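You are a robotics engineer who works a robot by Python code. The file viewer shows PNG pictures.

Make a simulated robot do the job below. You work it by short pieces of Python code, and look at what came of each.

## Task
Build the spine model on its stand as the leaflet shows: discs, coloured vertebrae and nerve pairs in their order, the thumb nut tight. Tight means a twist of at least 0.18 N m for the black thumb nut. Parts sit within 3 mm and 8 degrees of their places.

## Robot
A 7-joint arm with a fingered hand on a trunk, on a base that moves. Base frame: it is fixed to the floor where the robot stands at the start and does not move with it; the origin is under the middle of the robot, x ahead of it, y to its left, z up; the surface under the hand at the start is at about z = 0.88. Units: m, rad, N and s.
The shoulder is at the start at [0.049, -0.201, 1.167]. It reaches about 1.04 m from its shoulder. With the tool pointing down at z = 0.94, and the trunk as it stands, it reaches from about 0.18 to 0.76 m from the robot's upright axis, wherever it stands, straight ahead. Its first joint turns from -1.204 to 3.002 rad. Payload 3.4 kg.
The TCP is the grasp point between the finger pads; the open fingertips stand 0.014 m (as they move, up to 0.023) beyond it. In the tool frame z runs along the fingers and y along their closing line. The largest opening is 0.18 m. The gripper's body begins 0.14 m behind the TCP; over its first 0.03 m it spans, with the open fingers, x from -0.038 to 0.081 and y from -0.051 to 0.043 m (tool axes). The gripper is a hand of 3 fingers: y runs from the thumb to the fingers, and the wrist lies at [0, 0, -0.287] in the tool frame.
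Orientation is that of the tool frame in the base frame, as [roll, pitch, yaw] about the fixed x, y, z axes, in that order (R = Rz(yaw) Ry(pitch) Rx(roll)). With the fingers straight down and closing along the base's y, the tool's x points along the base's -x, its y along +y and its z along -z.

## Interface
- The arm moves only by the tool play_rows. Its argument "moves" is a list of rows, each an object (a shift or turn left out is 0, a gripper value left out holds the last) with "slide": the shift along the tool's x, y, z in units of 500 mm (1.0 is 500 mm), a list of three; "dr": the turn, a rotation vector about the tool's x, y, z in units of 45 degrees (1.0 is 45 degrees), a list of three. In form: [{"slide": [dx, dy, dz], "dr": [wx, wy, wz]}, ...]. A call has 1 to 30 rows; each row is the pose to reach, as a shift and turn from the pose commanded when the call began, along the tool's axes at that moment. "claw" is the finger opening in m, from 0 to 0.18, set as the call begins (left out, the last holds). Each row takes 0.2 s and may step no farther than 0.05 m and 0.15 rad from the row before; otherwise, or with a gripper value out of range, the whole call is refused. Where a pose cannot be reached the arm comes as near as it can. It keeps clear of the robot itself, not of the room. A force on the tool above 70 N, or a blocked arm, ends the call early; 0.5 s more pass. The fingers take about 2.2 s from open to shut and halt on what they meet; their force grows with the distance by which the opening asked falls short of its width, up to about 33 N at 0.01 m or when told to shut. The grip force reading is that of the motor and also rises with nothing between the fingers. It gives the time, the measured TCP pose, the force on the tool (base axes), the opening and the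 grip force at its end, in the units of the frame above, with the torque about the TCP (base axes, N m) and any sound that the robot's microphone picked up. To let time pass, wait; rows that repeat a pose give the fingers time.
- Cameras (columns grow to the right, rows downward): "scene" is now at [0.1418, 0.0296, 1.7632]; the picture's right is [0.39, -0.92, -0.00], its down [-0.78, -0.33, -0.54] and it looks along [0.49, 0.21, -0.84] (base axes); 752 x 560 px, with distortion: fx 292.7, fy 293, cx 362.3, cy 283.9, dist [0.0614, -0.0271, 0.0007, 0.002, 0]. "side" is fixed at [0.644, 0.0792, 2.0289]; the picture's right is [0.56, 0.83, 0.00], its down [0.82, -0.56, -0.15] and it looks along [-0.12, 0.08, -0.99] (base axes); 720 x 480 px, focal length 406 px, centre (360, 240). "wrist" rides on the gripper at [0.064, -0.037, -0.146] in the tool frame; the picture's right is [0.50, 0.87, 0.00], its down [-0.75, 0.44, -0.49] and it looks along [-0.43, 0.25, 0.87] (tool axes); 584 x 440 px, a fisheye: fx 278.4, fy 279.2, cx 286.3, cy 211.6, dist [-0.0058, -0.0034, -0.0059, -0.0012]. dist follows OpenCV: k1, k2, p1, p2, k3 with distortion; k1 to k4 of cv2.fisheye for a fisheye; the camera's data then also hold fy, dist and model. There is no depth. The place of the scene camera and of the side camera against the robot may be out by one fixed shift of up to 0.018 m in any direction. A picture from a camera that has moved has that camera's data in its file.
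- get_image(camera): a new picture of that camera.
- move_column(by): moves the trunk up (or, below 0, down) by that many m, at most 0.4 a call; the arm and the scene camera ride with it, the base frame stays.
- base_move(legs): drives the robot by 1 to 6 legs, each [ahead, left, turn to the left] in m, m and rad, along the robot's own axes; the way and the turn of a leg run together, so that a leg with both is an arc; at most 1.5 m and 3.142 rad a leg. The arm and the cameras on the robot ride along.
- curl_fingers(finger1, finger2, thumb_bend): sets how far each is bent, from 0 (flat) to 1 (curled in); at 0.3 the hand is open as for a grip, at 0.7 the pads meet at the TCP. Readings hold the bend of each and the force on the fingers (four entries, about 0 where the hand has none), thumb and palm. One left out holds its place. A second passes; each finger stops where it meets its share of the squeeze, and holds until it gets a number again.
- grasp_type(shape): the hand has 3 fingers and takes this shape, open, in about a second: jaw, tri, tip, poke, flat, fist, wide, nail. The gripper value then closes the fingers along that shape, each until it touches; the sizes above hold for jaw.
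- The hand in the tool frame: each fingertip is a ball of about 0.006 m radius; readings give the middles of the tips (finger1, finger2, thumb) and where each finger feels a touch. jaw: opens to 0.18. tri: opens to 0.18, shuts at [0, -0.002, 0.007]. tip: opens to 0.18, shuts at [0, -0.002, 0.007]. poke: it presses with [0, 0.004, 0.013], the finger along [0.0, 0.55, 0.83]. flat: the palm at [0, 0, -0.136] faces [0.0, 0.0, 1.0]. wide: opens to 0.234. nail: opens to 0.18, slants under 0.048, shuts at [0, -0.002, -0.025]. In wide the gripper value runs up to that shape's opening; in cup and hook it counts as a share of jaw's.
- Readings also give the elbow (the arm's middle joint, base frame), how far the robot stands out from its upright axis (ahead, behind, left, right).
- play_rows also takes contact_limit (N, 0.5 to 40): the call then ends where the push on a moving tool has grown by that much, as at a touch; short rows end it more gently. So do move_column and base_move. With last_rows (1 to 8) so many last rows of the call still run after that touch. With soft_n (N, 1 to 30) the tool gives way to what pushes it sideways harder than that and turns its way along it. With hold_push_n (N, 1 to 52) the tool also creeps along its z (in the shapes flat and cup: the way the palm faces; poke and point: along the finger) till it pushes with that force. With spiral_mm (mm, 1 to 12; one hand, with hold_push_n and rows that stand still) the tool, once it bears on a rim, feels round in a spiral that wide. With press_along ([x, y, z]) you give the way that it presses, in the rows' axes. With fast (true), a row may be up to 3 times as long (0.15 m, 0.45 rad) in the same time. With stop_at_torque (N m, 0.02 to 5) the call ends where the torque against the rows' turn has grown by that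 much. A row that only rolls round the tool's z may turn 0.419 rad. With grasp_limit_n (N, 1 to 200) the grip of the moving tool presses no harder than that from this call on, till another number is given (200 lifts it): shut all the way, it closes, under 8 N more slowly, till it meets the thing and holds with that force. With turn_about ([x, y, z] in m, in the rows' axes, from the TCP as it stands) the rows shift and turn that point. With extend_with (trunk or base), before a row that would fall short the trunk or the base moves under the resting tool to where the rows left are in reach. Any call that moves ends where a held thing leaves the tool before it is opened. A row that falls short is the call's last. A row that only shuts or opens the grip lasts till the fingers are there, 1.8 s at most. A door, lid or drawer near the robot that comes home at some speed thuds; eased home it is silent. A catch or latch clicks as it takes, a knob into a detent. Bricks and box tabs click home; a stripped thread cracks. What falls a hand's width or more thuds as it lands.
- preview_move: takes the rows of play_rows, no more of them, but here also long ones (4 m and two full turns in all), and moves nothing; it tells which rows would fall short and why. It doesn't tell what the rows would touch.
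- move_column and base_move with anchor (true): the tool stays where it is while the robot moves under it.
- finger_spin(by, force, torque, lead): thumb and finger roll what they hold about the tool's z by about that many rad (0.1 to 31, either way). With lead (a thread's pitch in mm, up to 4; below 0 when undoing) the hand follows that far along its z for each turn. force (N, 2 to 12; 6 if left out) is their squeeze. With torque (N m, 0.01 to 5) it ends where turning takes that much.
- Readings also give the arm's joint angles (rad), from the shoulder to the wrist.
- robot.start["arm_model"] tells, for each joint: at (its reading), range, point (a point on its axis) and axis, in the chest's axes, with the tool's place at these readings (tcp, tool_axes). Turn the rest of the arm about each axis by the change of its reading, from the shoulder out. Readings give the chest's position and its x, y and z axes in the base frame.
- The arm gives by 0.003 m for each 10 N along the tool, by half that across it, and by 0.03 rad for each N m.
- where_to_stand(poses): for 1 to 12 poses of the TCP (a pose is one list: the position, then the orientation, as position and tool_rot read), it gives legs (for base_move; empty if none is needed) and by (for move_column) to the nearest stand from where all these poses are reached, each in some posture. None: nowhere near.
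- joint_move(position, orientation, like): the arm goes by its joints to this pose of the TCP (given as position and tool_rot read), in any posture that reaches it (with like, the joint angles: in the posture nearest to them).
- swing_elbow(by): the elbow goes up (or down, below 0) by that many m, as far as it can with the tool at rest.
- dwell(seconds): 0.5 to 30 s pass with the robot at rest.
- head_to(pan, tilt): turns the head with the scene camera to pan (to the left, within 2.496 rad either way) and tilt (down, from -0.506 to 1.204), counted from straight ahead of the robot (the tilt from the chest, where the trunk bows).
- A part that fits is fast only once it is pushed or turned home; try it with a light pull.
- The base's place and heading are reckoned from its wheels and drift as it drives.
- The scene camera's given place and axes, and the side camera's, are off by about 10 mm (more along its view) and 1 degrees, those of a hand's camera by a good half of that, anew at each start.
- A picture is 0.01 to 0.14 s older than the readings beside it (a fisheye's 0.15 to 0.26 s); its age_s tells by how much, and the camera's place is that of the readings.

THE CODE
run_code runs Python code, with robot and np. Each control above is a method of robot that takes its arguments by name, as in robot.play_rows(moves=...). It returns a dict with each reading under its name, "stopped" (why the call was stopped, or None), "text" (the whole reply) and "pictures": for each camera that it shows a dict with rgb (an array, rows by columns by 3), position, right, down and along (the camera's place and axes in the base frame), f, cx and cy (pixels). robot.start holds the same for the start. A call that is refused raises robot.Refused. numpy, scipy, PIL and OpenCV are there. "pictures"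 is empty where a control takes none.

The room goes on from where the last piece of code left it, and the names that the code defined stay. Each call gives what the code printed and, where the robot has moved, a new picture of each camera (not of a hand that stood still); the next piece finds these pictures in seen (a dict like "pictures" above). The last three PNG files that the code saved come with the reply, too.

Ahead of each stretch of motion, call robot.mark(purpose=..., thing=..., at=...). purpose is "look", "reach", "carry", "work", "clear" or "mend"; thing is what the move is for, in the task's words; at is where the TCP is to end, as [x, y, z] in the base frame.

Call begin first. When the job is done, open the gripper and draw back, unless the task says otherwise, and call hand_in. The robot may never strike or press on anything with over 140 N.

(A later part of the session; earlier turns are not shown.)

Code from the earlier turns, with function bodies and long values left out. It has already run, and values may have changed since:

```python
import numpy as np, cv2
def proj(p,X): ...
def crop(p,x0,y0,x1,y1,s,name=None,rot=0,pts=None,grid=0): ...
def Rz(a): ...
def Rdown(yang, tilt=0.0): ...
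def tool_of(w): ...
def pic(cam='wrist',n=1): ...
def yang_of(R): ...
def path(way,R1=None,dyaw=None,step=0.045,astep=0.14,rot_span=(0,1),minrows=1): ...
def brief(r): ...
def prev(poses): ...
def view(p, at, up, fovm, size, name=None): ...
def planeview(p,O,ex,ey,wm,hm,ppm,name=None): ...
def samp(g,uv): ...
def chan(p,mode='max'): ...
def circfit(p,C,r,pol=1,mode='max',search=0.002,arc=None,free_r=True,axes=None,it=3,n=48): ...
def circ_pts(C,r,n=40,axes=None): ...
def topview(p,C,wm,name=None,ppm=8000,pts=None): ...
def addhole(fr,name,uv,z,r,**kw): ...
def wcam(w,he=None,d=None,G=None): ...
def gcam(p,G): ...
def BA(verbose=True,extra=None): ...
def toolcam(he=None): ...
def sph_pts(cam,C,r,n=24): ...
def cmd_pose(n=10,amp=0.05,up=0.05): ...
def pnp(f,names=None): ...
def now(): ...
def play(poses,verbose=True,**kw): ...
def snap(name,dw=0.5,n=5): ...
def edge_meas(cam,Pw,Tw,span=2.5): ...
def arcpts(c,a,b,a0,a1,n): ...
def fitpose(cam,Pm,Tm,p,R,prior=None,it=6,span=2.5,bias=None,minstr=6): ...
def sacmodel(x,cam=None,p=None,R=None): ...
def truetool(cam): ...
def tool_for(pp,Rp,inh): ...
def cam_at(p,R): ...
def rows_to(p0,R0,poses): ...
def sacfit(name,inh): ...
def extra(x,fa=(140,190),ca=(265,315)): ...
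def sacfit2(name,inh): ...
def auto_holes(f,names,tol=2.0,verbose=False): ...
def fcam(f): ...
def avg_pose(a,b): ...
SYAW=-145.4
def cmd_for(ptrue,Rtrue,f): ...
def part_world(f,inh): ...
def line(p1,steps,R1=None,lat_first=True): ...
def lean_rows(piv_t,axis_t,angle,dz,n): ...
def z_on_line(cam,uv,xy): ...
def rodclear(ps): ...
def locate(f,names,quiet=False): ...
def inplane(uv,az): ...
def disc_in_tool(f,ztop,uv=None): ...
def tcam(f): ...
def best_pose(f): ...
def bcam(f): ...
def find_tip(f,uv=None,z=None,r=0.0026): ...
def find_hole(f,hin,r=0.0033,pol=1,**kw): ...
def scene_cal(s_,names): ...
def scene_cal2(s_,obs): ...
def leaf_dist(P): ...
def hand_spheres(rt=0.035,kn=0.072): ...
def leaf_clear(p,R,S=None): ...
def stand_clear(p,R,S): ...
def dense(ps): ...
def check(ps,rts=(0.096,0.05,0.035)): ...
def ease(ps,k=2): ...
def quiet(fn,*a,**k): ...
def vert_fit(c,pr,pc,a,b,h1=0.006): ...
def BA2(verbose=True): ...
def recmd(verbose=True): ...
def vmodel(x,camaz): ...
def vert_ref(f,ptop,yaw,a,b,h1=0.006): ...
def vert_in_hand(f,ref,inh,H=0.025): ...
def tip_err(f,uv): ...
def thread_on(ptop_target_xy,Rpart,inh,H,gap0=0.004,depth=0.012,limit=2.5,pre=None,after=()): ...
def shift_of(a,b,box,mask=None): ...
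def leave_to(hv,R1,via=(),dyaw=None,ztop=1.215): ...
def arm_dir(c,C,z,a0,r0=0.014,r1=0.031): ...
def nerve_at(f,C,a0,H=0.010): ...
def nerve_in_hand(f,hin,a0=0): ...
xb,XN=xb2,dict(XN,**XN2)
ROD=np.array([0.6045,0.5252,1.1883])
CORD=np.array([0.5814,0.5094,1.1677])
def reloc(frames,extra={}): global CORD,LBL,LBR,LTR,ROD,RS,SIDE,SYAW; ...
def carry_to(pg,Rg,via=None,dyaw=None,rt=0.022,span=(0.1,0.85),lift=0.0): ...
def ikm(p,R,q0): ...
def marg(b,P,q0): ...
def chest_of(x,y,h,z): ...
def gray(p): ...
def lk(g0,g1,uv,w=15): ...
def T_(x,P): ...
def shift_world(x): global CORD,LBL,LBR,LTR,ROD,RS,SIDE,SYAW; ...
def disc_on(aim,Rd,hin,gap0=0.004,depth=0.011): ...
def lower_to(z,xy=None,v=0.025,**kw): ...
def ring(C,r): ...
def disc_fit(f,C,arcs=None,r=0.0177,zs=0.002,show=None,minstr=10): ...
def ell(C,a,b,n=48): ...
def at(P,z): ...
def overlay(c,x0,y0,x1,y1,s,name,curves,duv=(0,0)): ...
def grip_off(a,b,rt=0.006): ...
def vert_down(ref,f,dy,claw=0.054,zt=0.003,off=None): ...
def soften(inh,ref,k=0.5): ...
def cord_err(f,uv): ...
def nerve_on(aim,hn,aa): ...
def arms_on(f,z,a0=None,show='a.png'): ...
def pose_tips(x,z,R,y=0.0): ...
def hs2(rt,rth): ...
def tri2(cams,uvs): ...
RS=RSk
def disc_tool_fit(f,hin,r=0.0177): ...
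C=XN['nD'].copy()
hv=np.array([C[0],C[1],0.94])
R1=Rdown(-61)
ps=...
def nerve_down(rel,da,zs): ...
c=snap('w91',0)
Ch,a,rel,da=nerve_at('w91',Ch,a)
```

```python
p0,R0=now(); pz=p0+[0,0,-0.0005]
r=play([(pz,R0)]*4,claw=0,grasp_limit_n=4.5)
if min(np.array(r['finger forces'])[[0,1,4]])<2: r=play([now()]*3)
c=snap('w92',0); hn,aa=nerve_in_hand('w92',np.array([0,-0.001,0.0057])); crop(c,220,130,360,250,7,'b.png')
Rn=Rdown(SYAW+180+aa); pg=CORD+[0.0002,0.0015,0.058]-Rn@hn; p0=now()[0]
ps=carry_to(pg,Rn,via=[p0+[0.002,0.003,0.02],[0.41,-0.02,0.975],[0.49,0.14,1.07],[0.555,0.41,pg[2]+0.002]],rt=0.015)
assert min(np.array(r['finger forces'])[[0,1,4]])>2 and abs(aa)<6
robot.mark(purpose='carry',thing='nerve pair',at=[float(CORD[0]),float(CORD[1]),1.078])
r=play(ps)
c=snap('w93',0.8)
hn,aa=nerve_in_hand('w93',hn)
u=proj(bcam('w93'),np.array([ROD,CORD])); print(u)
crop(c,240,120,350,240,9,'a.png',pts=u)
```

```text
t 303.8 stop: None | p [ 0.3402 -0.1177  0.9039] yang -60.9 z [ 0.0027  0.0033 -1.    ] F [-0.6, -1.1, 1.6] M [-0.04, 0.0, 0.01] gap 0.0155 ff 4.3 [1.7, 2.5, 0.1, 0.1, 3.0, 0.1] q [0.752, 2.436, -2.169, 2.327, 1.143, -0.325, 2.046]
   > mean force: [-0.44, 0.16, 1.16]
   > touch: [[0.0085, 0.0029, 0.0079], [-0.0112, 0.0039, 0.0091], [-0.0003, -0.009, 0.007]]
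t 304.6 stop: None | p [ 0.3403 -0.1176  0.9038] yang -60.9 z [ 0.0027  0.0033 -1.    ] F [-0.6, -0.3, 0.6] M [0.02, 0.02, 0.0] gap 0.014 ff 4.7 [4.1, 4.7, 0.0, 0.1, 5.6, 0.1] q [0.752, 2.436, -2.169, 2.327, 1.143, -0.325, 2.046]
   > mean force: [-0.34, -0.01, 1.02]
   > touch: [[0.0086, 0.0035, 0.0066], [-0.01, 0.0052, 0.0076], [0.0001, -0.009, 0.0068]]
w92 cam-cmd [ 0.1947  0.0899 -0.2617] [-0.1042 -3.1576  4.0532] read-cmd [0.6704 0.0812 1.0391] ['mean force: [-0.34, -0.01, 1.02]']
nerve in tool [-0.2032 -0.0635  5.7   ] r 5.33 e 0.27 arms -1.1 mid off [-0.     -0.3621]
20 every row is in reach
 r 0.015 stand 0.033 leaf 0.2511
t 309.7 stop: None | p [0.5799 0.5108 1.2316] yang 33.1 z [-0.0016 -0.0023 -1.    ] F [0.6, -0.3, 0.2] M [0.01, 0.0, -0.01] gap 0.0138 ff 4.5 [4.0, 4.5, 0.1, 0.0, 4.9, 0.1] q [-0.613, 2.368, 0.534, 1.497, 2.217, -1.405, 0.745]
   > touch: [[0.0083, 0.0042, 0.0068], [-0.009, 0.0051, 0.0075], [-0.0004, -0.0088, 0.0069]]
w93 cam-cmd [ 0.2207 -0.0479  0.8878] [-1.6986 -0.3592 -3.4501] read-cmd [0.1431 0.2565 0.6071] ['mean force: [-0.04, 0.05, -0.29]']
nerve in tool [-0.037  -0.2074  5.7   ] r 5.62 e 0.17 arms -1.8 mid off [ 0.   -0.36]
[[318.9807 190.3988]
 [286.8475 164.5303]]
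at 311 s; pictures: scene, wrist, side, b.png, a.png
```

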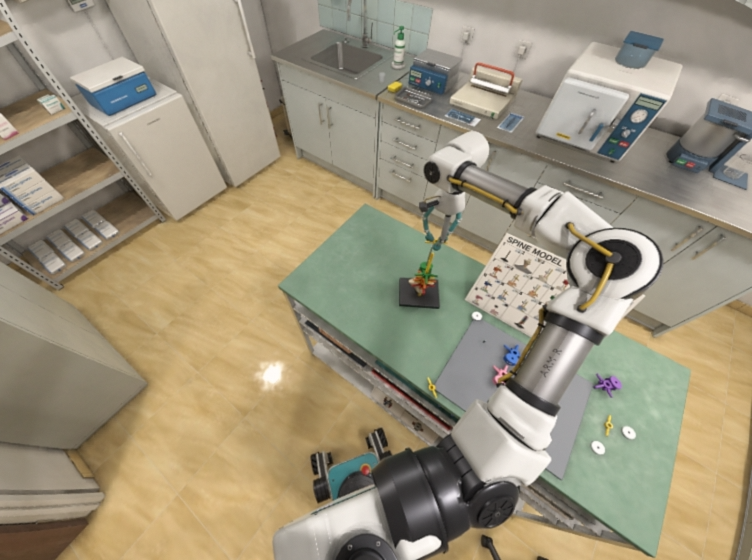

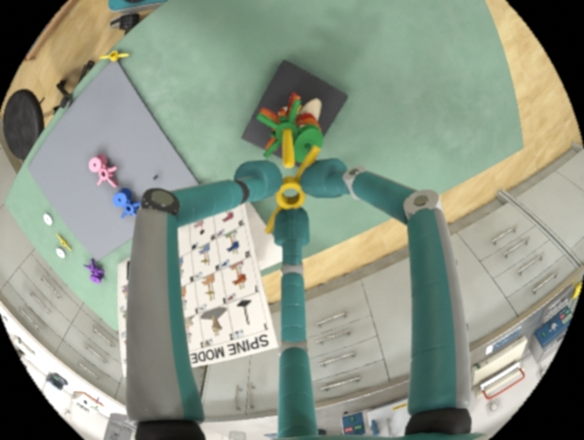

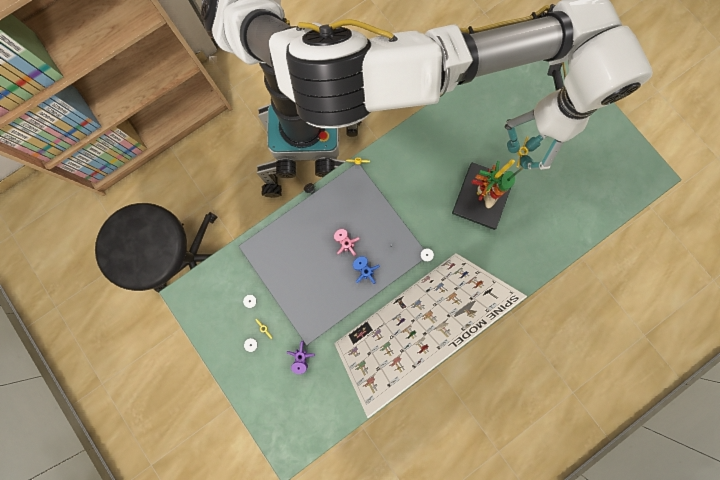

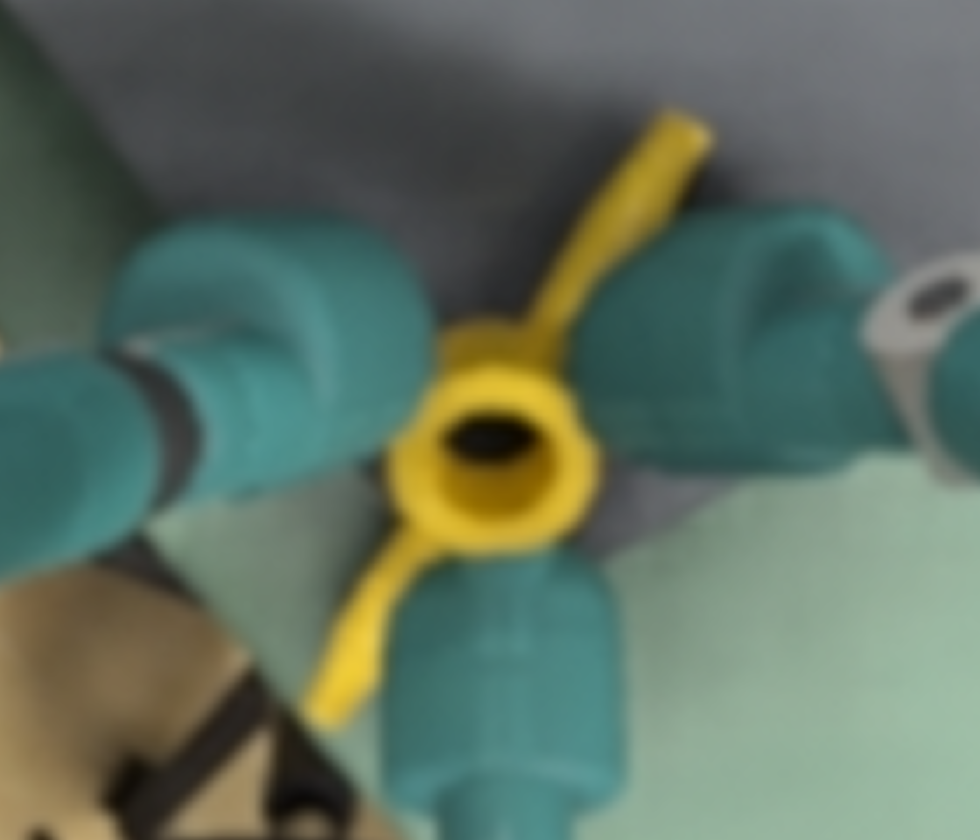

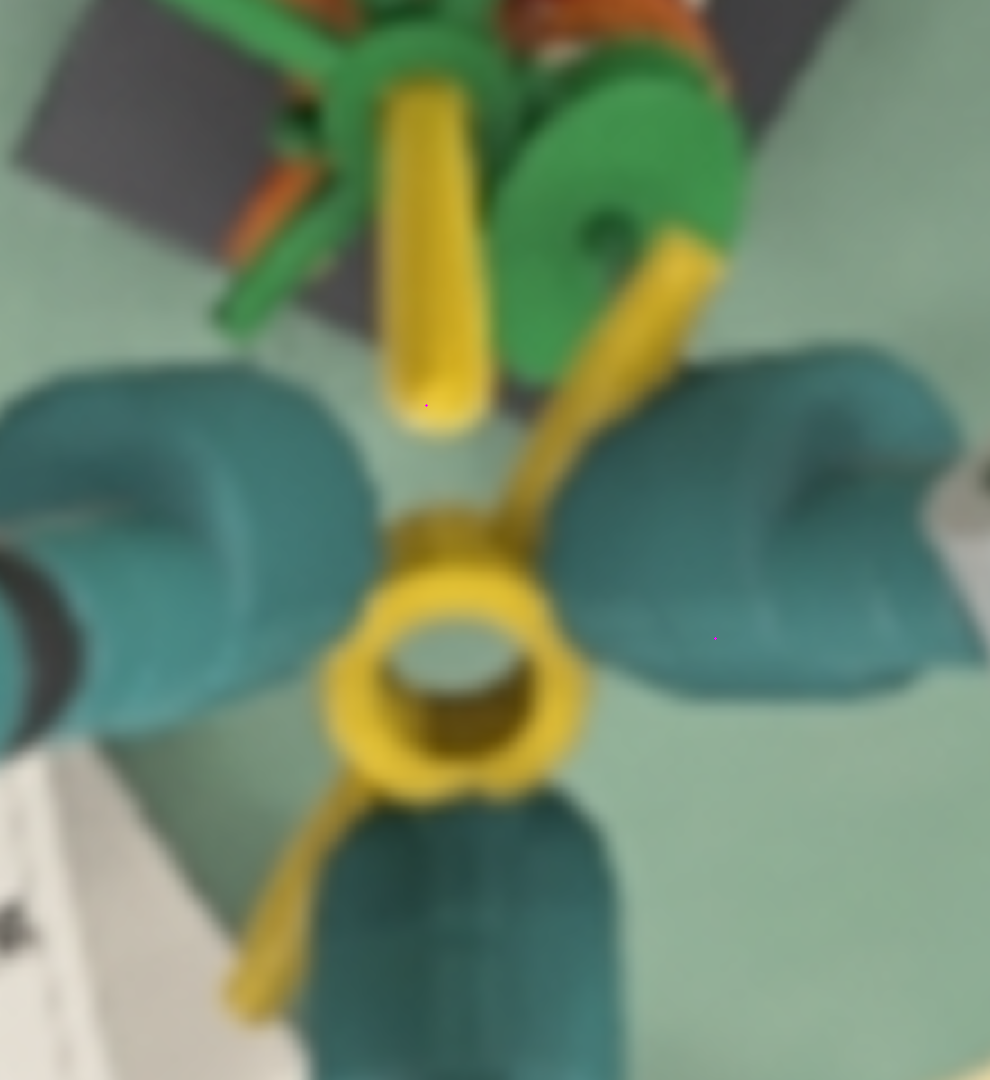

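```python
e=cord_err('w93',[288.2,164.3])
aim=CORD+0.5*(e+[-0.0008,0.0013,0])+0.5*np.array([0.0,0.002,0]); print(aim-CORD)
def nerve_on(aim,hn,aa,lim=2.5):
    Rn=Rdown(SYAW+180+aa); pg=np.array([aim[0],aim[1],CORD[2]+0.010+0.004])-Rn@hn
    p0,R0=now(); play(ease(path([pg+[0,0,0.02],pg],Rn,step=0.016,rot_span=(0,0.5)),1),verbose=False)
    return play(line(pg,[0.002]*7+[0.003]*4),contact_limit=lim)
r=nerve_on(aim,hn,aa)
c=snap('w94',0); crop(c,240,130,350,240,9,'a.png')
```

```text
cord tip minus CORD [0.0622 1.1572 0.    ]
[-0.0004  0.0022  0.    ]
t 314.6 stop: None | p [0.5796 0.5116 1.1611] yang 32.7 z [-0.0016 -0.0022 -1.    ] F [0.2, -0.6, 1.3] M [-0.03, 0.0, 0.03] gap 0.0136 ff 4.8 [3.7, 5.4, 0.0, 0.0, 5.6, 0.0] q [-0.686, 2.337, 0.499, 1.578, 2.159, -1.271, 0.792]
   > touch: [[0.0081, 0.0036, 0.0073], [-0.0087, 0.0057, 0.0073], [-0.0001, -0.009, 0.0072]]
w94 cam-cmd [-0.1147 -0.8862 -0.0123] [-2.1861  2.9521 -0.1656] read-cmd [0.0986 0.2895 0.1071] []
at 315 s; pictures: scene, wrist, side, a.png
```

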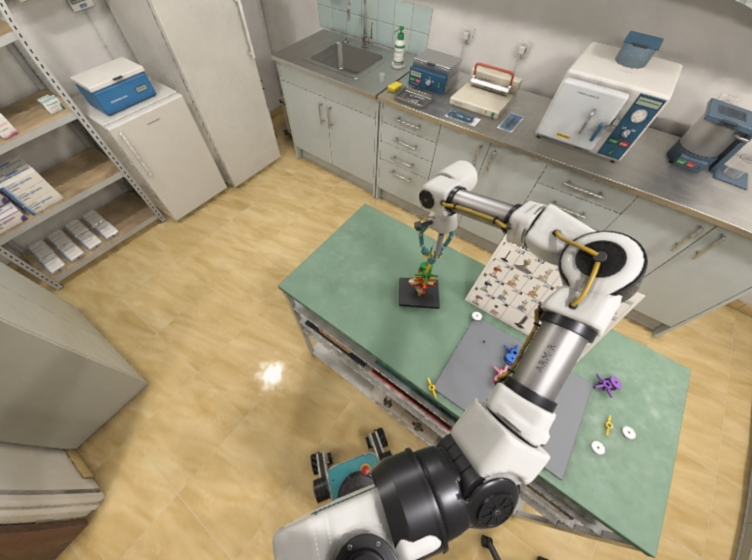

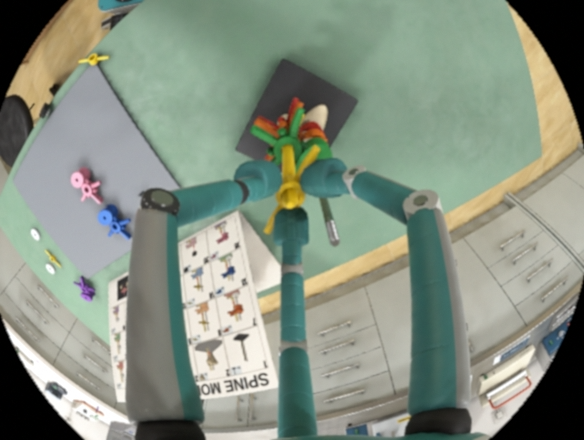

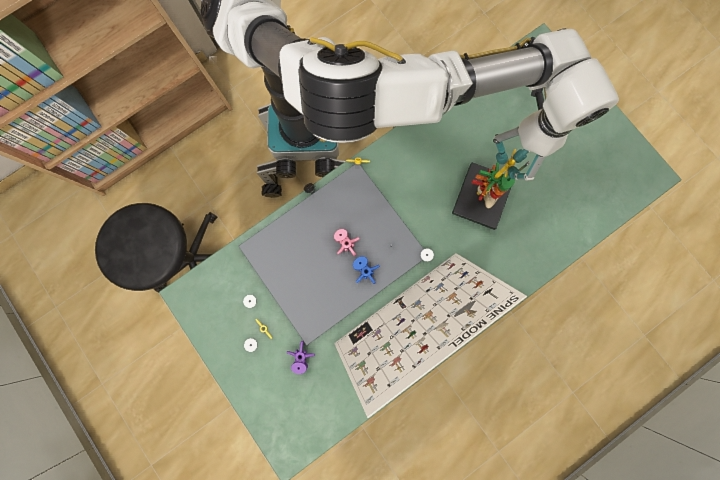

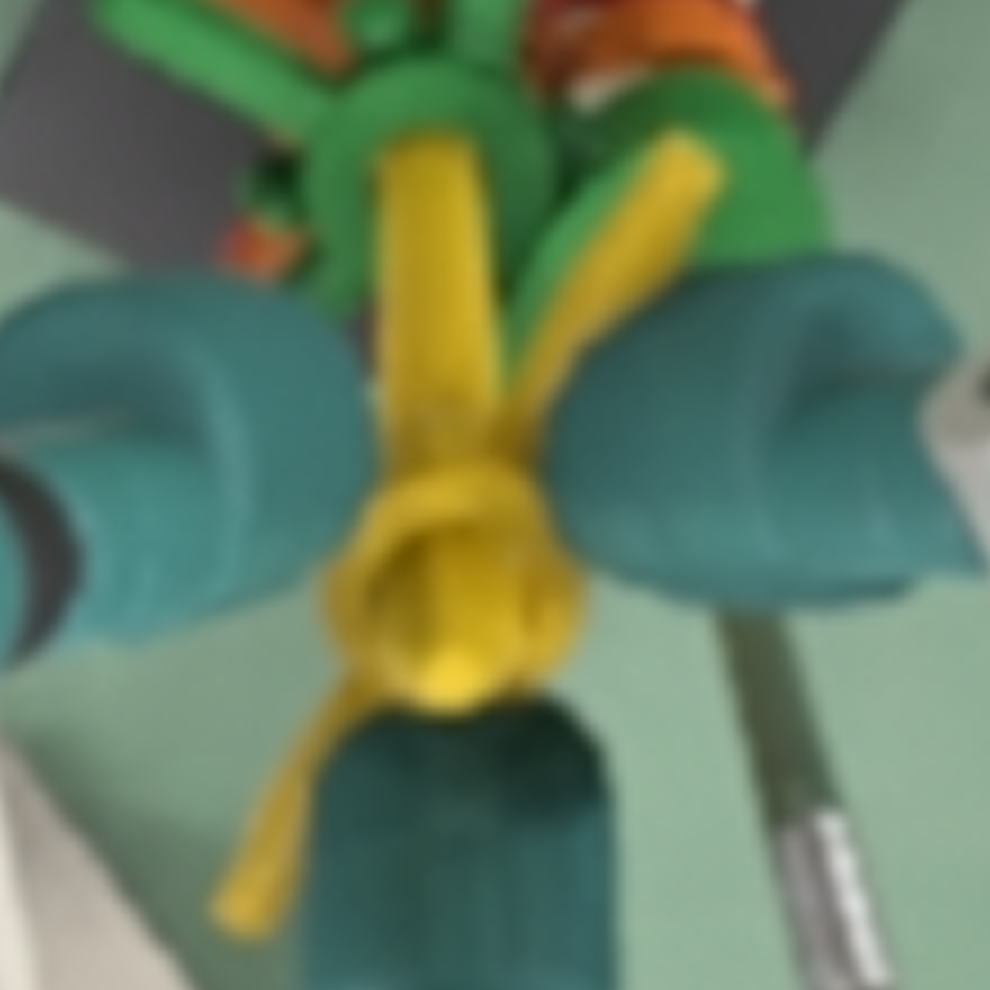

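```python
r=lower_to(1.0845)
r=play(line(now()[0],[0.0014]*9),contact_limit=2.5)
c=snap('w95',0); crop(c,240,130,350,240,9,'b.png')
robot.mark(purpose='clear',thing='nerve pair',at=list(map(float,now()[0])))
pz=now()[0]+[0,0,0.0007]
r=play([(pz,now()[1])]*2,claw=0.021)
r=play([now()]*1,claw=0.046)
c=snap('w96',0)
a=arms_on('w96',1.0635)
```

```text
t 316.1 stop: None | p [0.5784 0.5116 1.0837] yang 32.7 z [-0.0033 -0.0033 -1.    ] F [0.5, 0.5, 0.9] M [-0.03, -0.01, 0.02] gap 0.0137 ff 4.7 [4.0, 5.7, 0.0, 0.0, 5.5, 0.0] q [-0.796, 2.32, 0.471, 1.623, 2.093, -1.127, 0.827]
   > touch: [[0.0077, 0.0042, 0.0066], [-0.0082, 0.0047, 0.0069], [-0.0003, -0.0091, 0.0069]]
t 318.3 stop: None | p [0.5798 0.51   1.0737] yang 32.7 z [ 0.     -0.0012 -1.    ] F [0.7, 0.0, 2.1] M [0.0, -0.05, -0.01] gap 0.0137 ff 4.8 [4.4, 6.2, 0.0, 0.0, 5.1, 0.0] q [-0.81, 2.316, 0.466, 1.63, 2.08, -1.105, 0.834]
   > touch: [[0.008, 0.0042, 0.0073], [-0.009, 0.005, 0.0089], [0.0, -0.0091, 0.0067]]
w95 cam-cmd [ 0.6632 -1.4763  1.8146] [-1.4504 -0.9849 -0.1364] read-cmd [ 0.2986 -1.3105  1.8   ] []
t 319.7 stop: None | p [0.5783 0.5107 1.0715] yang 32.7 z [ 0.     -0.0012 -1.    ] F [0.2, 0.7, 1.8] M [0.0, 0.0, 0.02] gap 0.0204 ff 0.0 [0.1, 1.9, 0.1, 0.0, 0.0, 0.0] q [-0.812, 2.318, 0.466, 1.63, 2.08, -1.105, 0.834]
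   > touch: [-, [-0.0129, 0.0104, 0.0127], -]
t 320.4 stop: None | p [0.5787 0.5109 1.0714] yang 32.7 z [-0.0016 -0.0022 -1.    ] F [0.3, 0.9, -0.4] M [0.0, -0.02, 0.01] gap 0.0457 ff 0.0 [0.0, 0.1, 0.0, 0.0, 0.1, 0.0] q [-0.813, 2.318, 0.468, 1.628, 2.082, -1.105, 0.833]
   > mean force: [-0.09, -0.12, 0.16]
w96 cam-cmd [ 0.4347 -1.5325  0.5901] [-1.7352  2.5711 -0.3542] read-cmd [-0.8014 -0.4105 -1.2   ] ['mean force: [-0.09, -0.12, 0.16]']
arms -54.7 (want -55.5) off 0.23 n 10/4
at 320 s; pictures: scene, wrist, side, b.png, a.png
```

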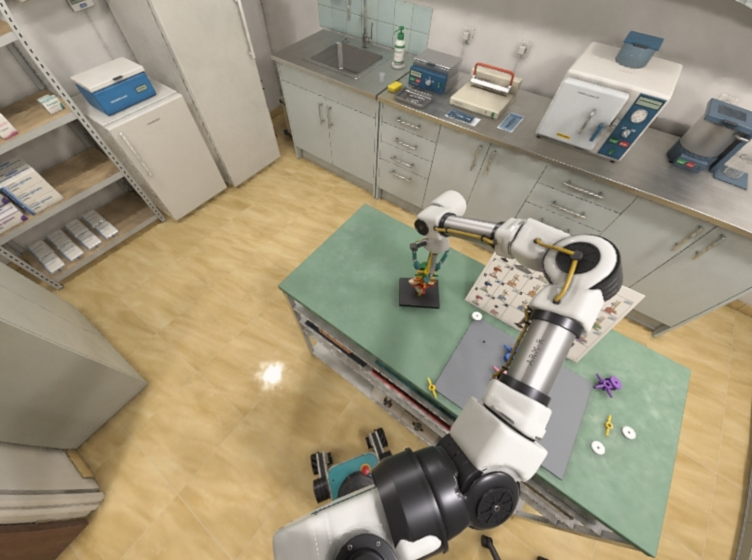

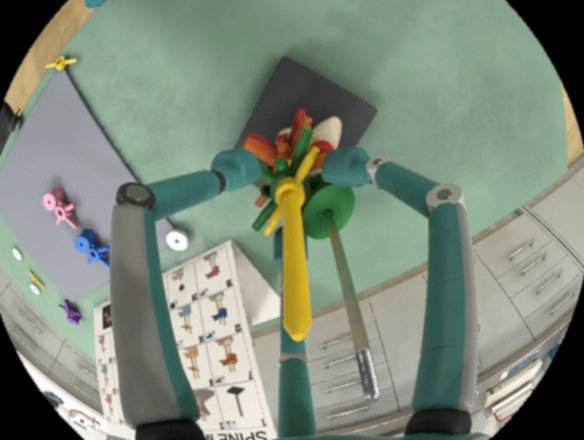

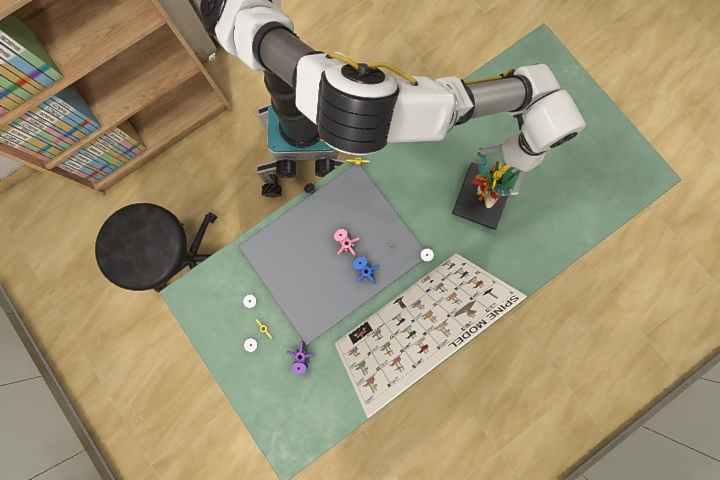

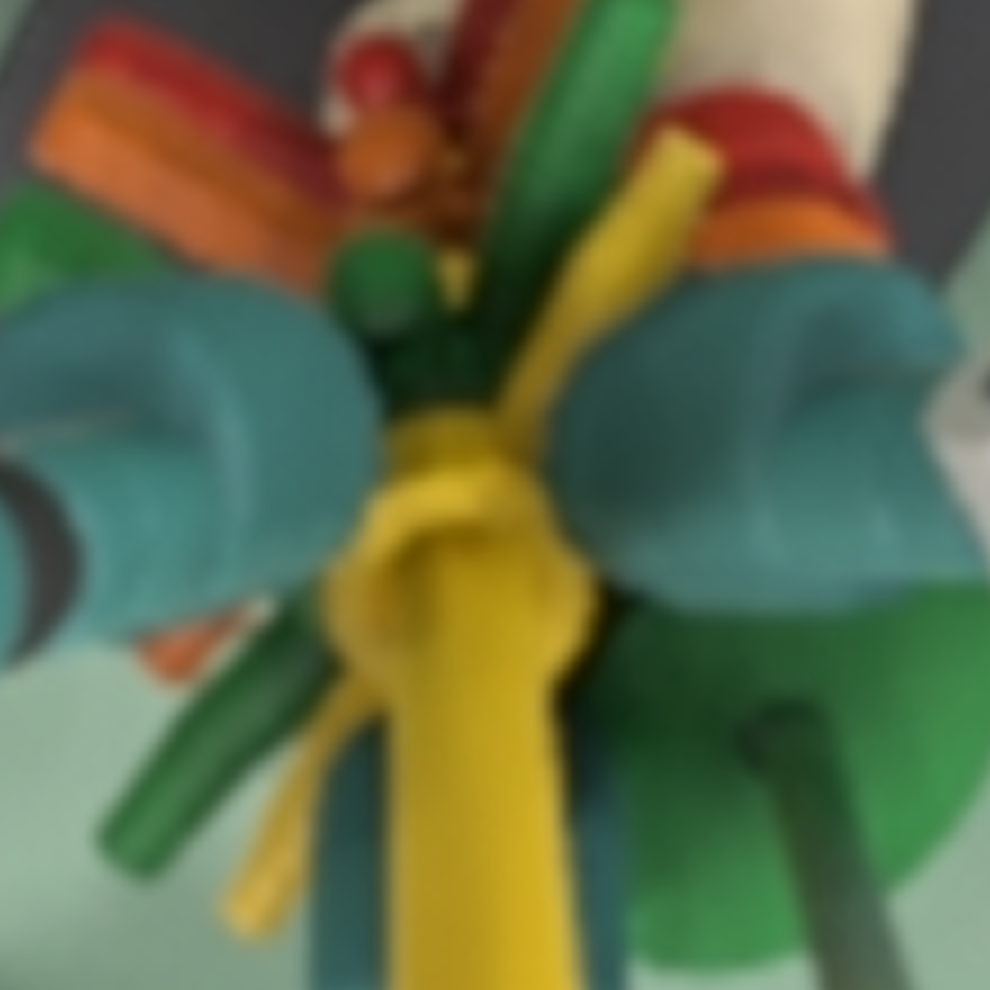

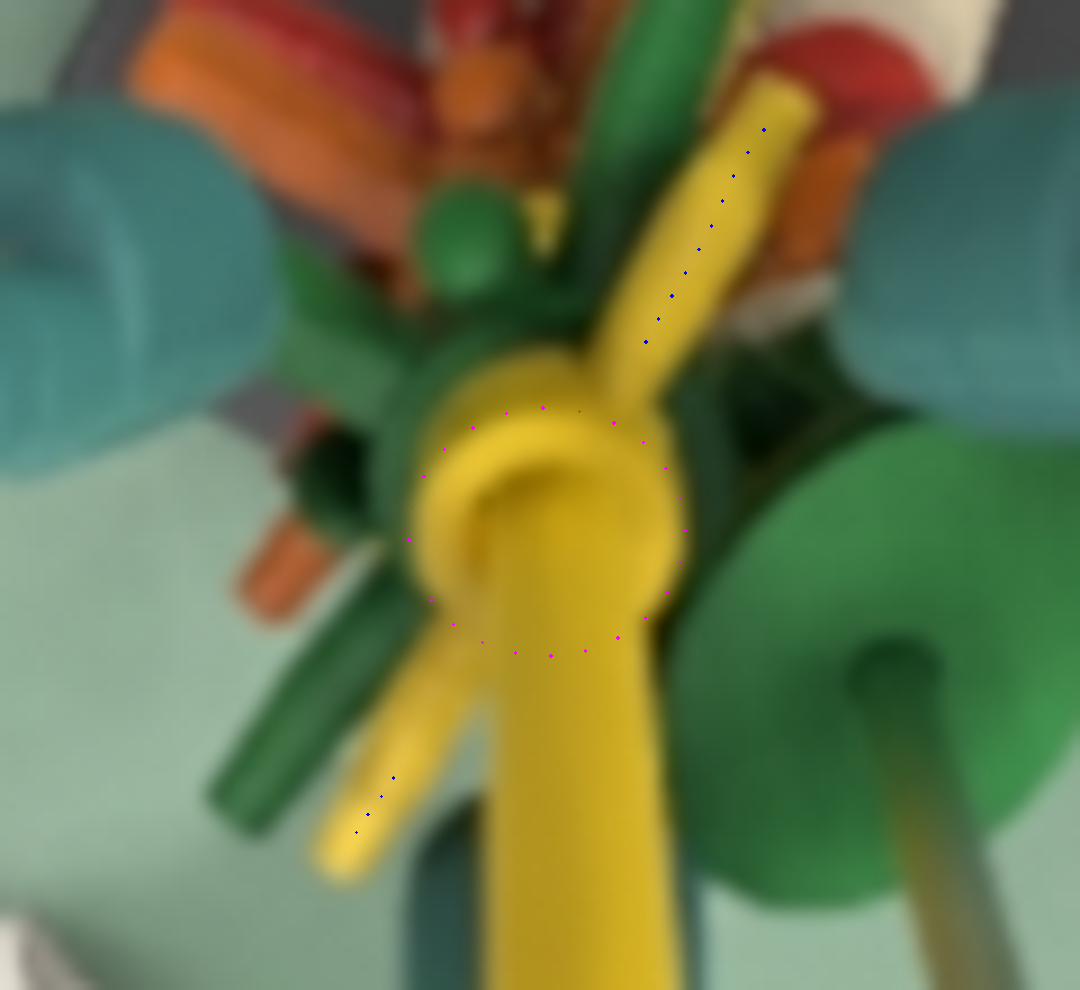

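```python
Cd=np.array([0.6438,0.2880,0.8947]); R1=Rdown(0); hv=Cd+[0,0,0.04]
ps=leave_to(hv,R1,via=[[0.615,0.33,1.12],hv+[-0.003,0.002,0.05]]); t=prev(ps); print(len(ps),t.split('\n')[0]); check(ps,(0.03,))
g=Cd+[0,0,0.007]; print(prev(ps+[(g+[0,0,0.01],R1),(g,R1)]).split('\n')[0], leaf_clear(g,R1,hand_spheres(0.03,0.066)))
assert 'every row' in t
robot.mark(purpose='reach',thing='disc',at=list(map(float,g)))
r=play(ps)
c=snap('w97',0.7)
Ch,rel=disc_in_tool('w97',0.8947)
RSk=RS; RS=np.eye(3); x=disc_fit('w97',Cd,zs=0.0005); RS=RSk
crop(c,220,110,360,230,7,'a.png')
```

```text
17 every row is in reach
 r 0.03 stand 0.017 leaf 0.0355
every row is in reach (0.0192, array([0.026, 0.015, 0.007]))
t 324.2 stop: None | p [0.6433 0.2893 0.9339] yang 0.1 z [-0.0036  0.004  -1.    ] F [-0.3, -1.5, 0.3] M [0.01, 0.03, 0.01] gap 0.0457 ff 0.2 [0.0, 0.0, 0.1, 0.0, 0.0, 0.0] q [-0.616, 1.833, 0.093, 1.721, 1.723, -1.009, 1.199]
w97 cam-cmd [ 0.5926  0.4113 -0.1817] [1.7104 1.9379 4.3167] read-cmd [-0.6  1.3 -0.8] ['mean force: [-0.21, -0.12, -0.04]']
hole [0.6433 0.288  0.8947] r 3.37 rel [ -1.0438  -0.4567 -39.8183] tool [-0.5204 -0.9688 39.8194]
disc post,lat,z [-0.7012 -0.2314 -1.0559] tilt roll,pitch [-5.4007 -2.6102] sd [0.0925 0.1257 0.3841] [1.4318 1.1159] n 40.0 res 0.08
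at 325 s; pictures: scene, wrist, side, a.png
```

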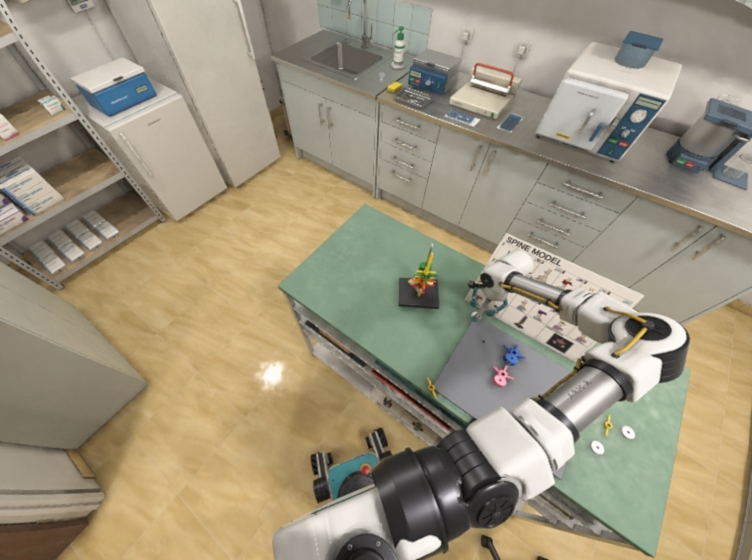

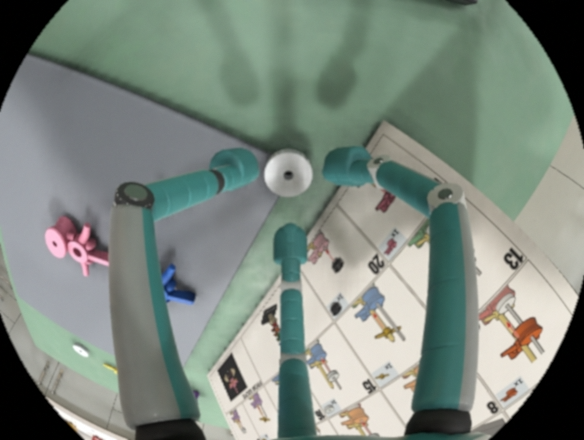

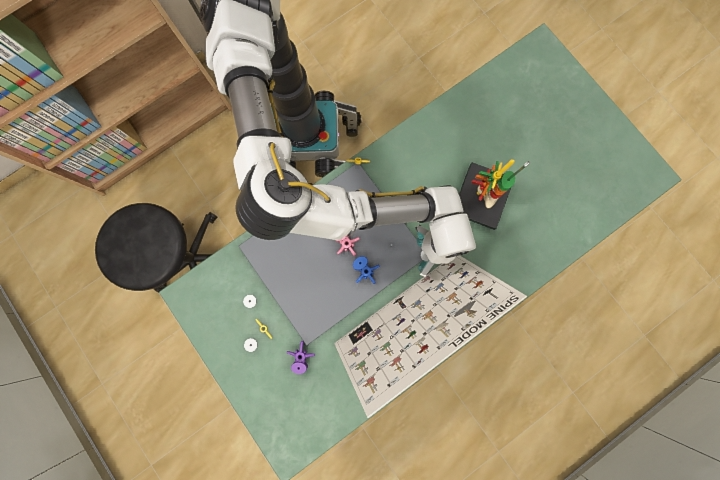

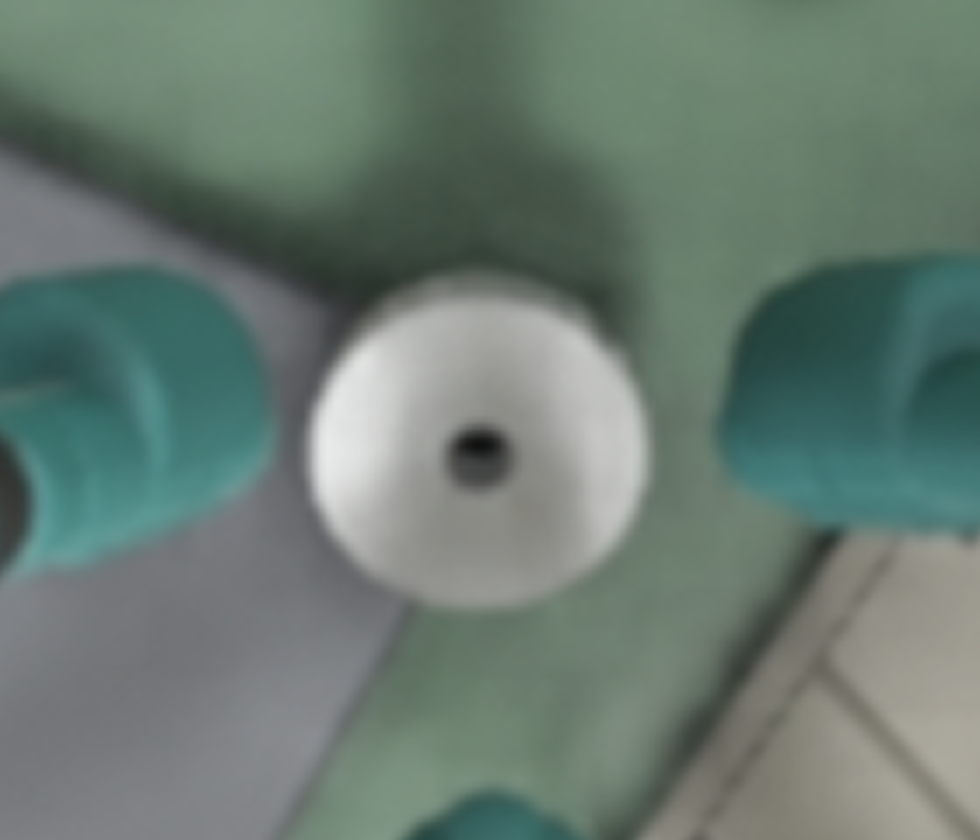

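```python
g=now()[0]+[-0.0012,-0.0006,0]
D=now()[0][2]-0.906
play(line(g,list(D*np.array([0.3,0.35,0.23,0.12]))),verbose=False)
r=play(line(g,[0.0012]*5),contact_limit=2.5)
c=snap('w98',0); Ch,rel=disc_in_tool('w98',0.8947); disc_tool_fit('w98',np.array([0,0,0.007]))
crop(c,220,130,360,250,7,'a.png')
```

```text
t 327.5 stop: stopped in row 5: the force on the tool changed by as much as was asked; the commanded pose now lies on the row's line, as far along as the tool got | p [0.6421 0.2873 0.9015] yang 0.1 z [-0.0036  0.004  -1.    ] F [0.0, 0.4, -0.1] M [0.0, 0.0, 0.02] gap 0.0457 ff 0.1 [0.0, 0.0, 0.0, 0.1, 0.2, 0.0] q [-0.757, 1.852, 0.145, 1.698, 1.723, -0.923, 1.203]
   > stopped in row 5: the force on the tool changed by as much as was asked; the commanded pose now lies on the row's line, as far along as the tool got
   cmd now [0.6427 0.2877 0.9028] moved by [0.125  0.3126 2.8177] [ 0.0361 -0.3115  0.0041] fit 1.03
w98 cam-cmd [ 0.7141 -1.8998 -0.2624] [-1.2479  0.9176  5.0942] read-cmd [-0.625  -0.4126 -1.3177] []
hole [0.6446 0.2869 0.8947] r 3.49 rel [ 1.1374  1.1073 -7.8552] tool [1.111  1.1478 7.8532]
w98 disc in tool [0.7715 1.2593 8.8029] tilt [-0.5904 -0.5456] n 53.0
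at 328 s; pictures: scene, wrist, side, a.png
```

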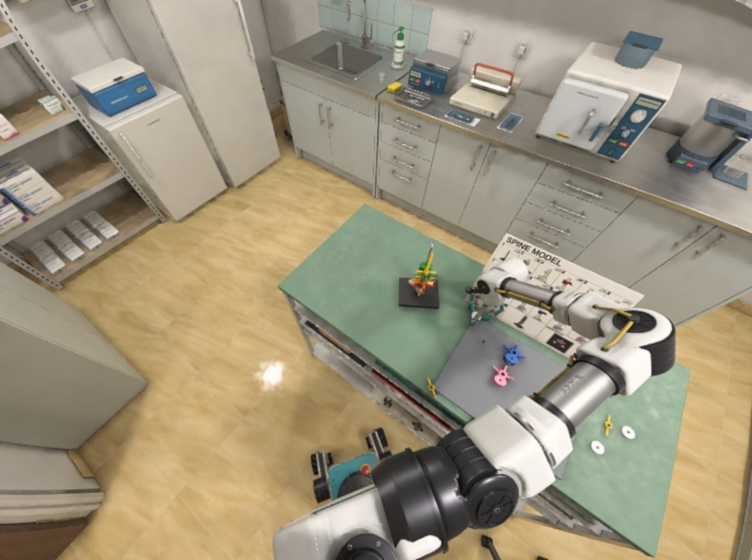

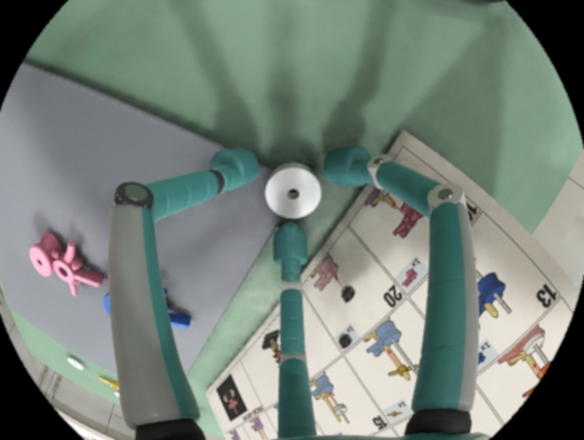

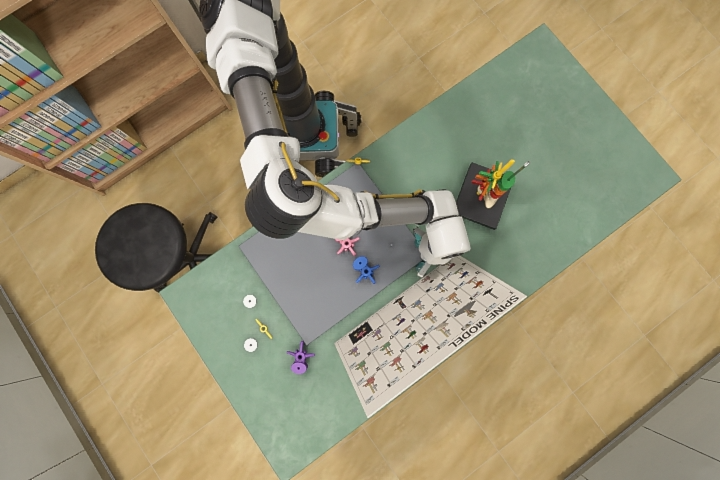

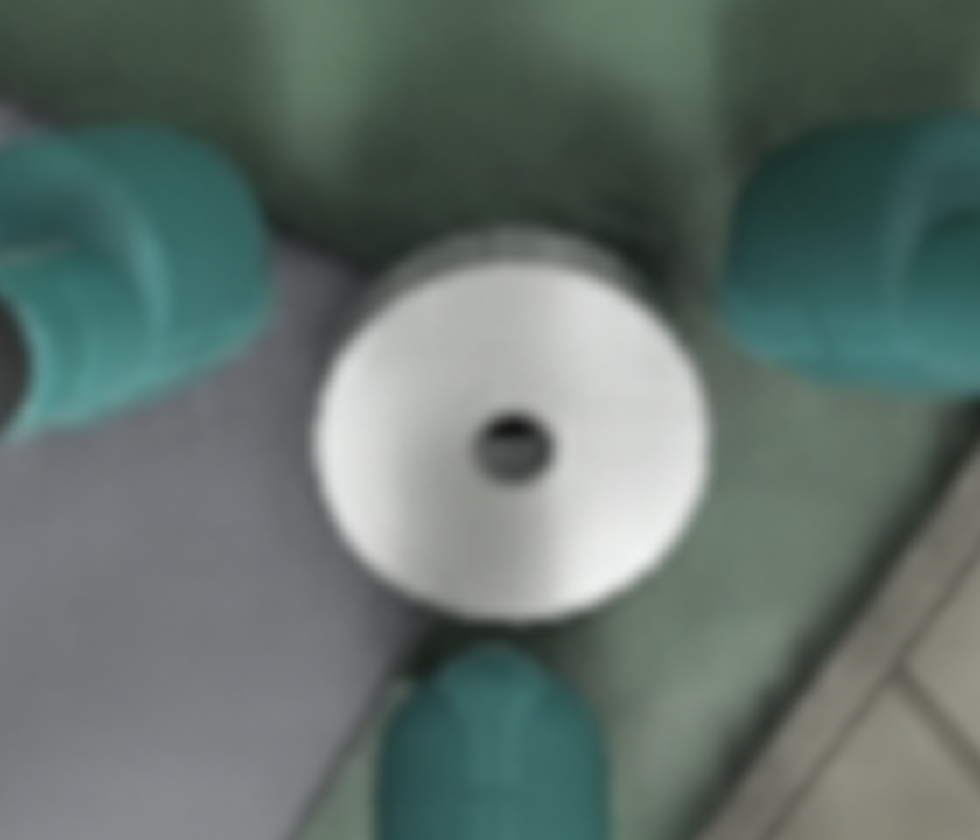

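```python
p0,R0=now(); pz=p0+[0.0003,0.0003,-0.0016]
r=play([(pz,R0)]*3,claw=0,grasp_limit_n=5)
if min(np.array(r['finger forces'])[[0,1,4]])<2: r=play([now()]*3)
robot.mark(purpose='carry',thing='disc',at=[float(ROD[0]),float(ROD[1]),1.079])
r=play(line(now()[0]+[-0.002,0,0],[-0.004,-0.008,-0.012]))
c=snap('w99',0); hin=find_hole('w99',np.array([0,0,0.0069])); x=disc_tool_fit('w99',hin); crop(c,220,130,360,250,7,'a.png')
```

```text
t 328.7 stop: None | p [0.6421 0.288  0.9026] yang 0.3 z [-0.0056  0.002  -1.    ] F [-1.9, -0.2, 4.6] M [-0.02, 0.1, 0.0] gap 0.0301 ff 4.6 [0.5, 1.0, 0.0, 0.1, 4.7, 0.0] q [-0.77, 1.855, 0.155, 1.691, 1.733, -0.922, 1.196]
   > mean force: [-2.19, -0.55, 4.19]
   > touch: [[0.0161, 0.0097, 0.0069], [-0.0185, 0.0082, 0.0111], [0.0002, -0.0212, 0.0123]]
t 329.4 stop: None | p [0.6418 0.2867 0.9015] yang 0.3 z [-0.0036  0.002  -1.    ] F [-1.2, -1.1, 3.5] M [0.01, 0.09, 0.04] gap 0.0315 ff 5.1 [4.1, 5.0, 0.0, 0.0, 6.7, 0.1] q [-0.77, 1.855, 0.154, 1.691, 1.731, -0.92, 1.196]
   > mean force: [-1.52, -0.23, 3.2]
   > touch: [[0.0161, 0.0086, 0.0074], [-0.016, 0.0089, 0.0091], [-0.0002, -0.019, 0.0114]]
t 330.5 stop: None | p [0.6407 0.288  0.9228] yang 0.3 z [ 0.0006  0.003  -1.    ] F [0.5, 0.7, -1.0] M [0.02, -0.03, 0.01] gap 0.0304 ff 5.3 [4.2, 4.8, 0.0, 0.0, 4.3, 0.0] q [-0.637, 1.824, 0.096, 1.728, 1.705, -0.99, 1.21]
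   > touch: [[0.0165, 0.0106, 0.0072], [-0.0152, 0.0093, 0.0073], [-0.0003, -0.0162, 0.0058]]
w99 cam-cmd [ 1.0208 -1.6607 -0.7193] [ 2.1029 -0.6339  6.3566] read-cmd [-0.325  -0.0126 -2.4177] []
hole in tool [1.4537 1.0701 6.9   ] r 3.53 e 0.08
w99 disc in tool [0.692  1.5709 8.856 ] tilt [-0.0922 -1.8565] n 44.0
at 330 s; pictures: scene, wrist, side, a.png
```

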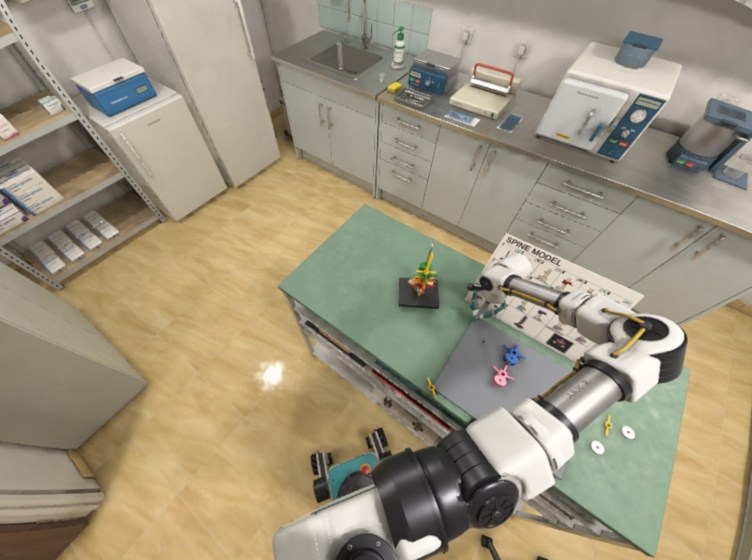

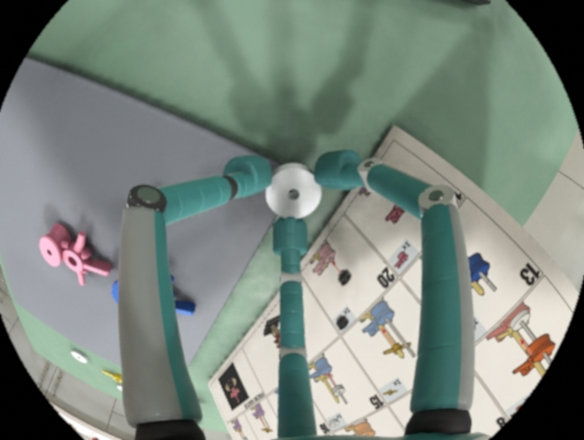

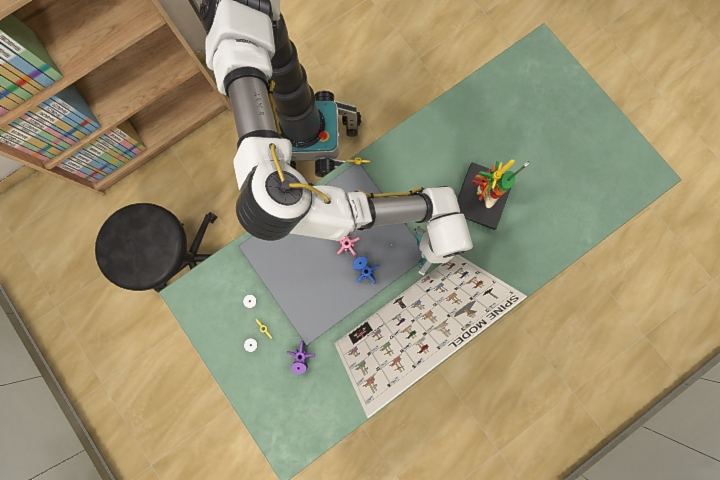

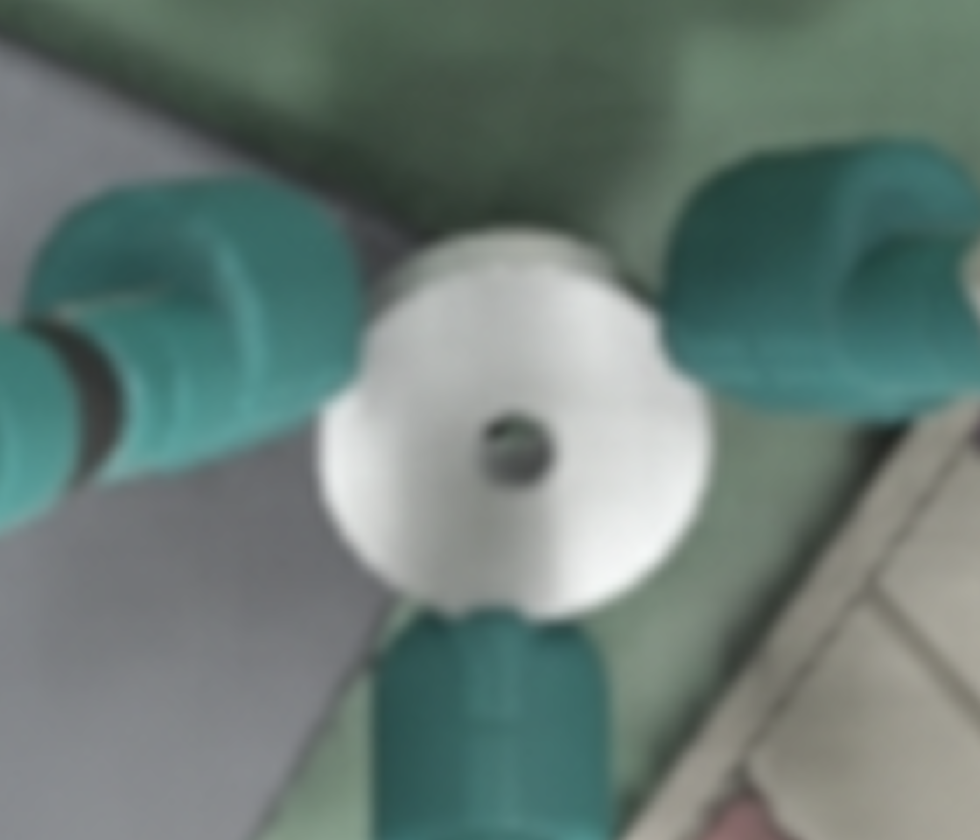

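```python
Rd=Rdown(SYAW+120); pg=ROD+[0,0,0.0075+0.013]-Rd@hin; p0=now()[0]
ps=carry_to(pg+[0.0,-0.024,0],Rd,via=[p0+[-0.012,0.02,0.09],[0.612,0.37,1.15],[0.604,0.45,pg[2]+0.002]],rt=0.024)
r=play(ps)
c=snap('w100',0.8); hin=find_hole('w100',hin)
u=proj(bcam('w100'),np.array([ROD,CORD])); print(u)
crop(c,230,80,350,230,7,'a.png',pts=u)
```

```text
12 every row is in reach
 r 0.024 stand 0.02 leaf 0.0423
t 333.4 stop: None | p [0.6009 0.4993 1.2158] yang -25.2 z [-0.0019 -0.0002 -1.    ] F [0.8, 0.2, 0.7] M [0.01, 0.0, 0.01] gap 0.0301 ff 4.7 [4.5, 4.5, 0.0, 0.0, 4.2, 0.0] q [-0.646, 2.334, 0.532, 1.47, 2.185, -1.396, 1.724]
   > touch: [[0.0154, 0.0101, 0.0079], [-0.0154, 0.0087, 0.008], [-0.0003, -0.0155, 0.0076]]
w100 cam-cmd [-0.3831 -1.6203  0.7159] [-0.3504  2.9208  5.2903] read-cmd [-0.3498 -0.8495  0.4071] ['mean force: [0.02, 0.32, 0.07]']
hole in tool [1.0437 1.3037 6.9   ] r 3.40 e 0.10
[[295.8944 146.3647]
 [261.8272 156.7207]]
at 334 s; pictures: scene, wrist, side, a.png
```

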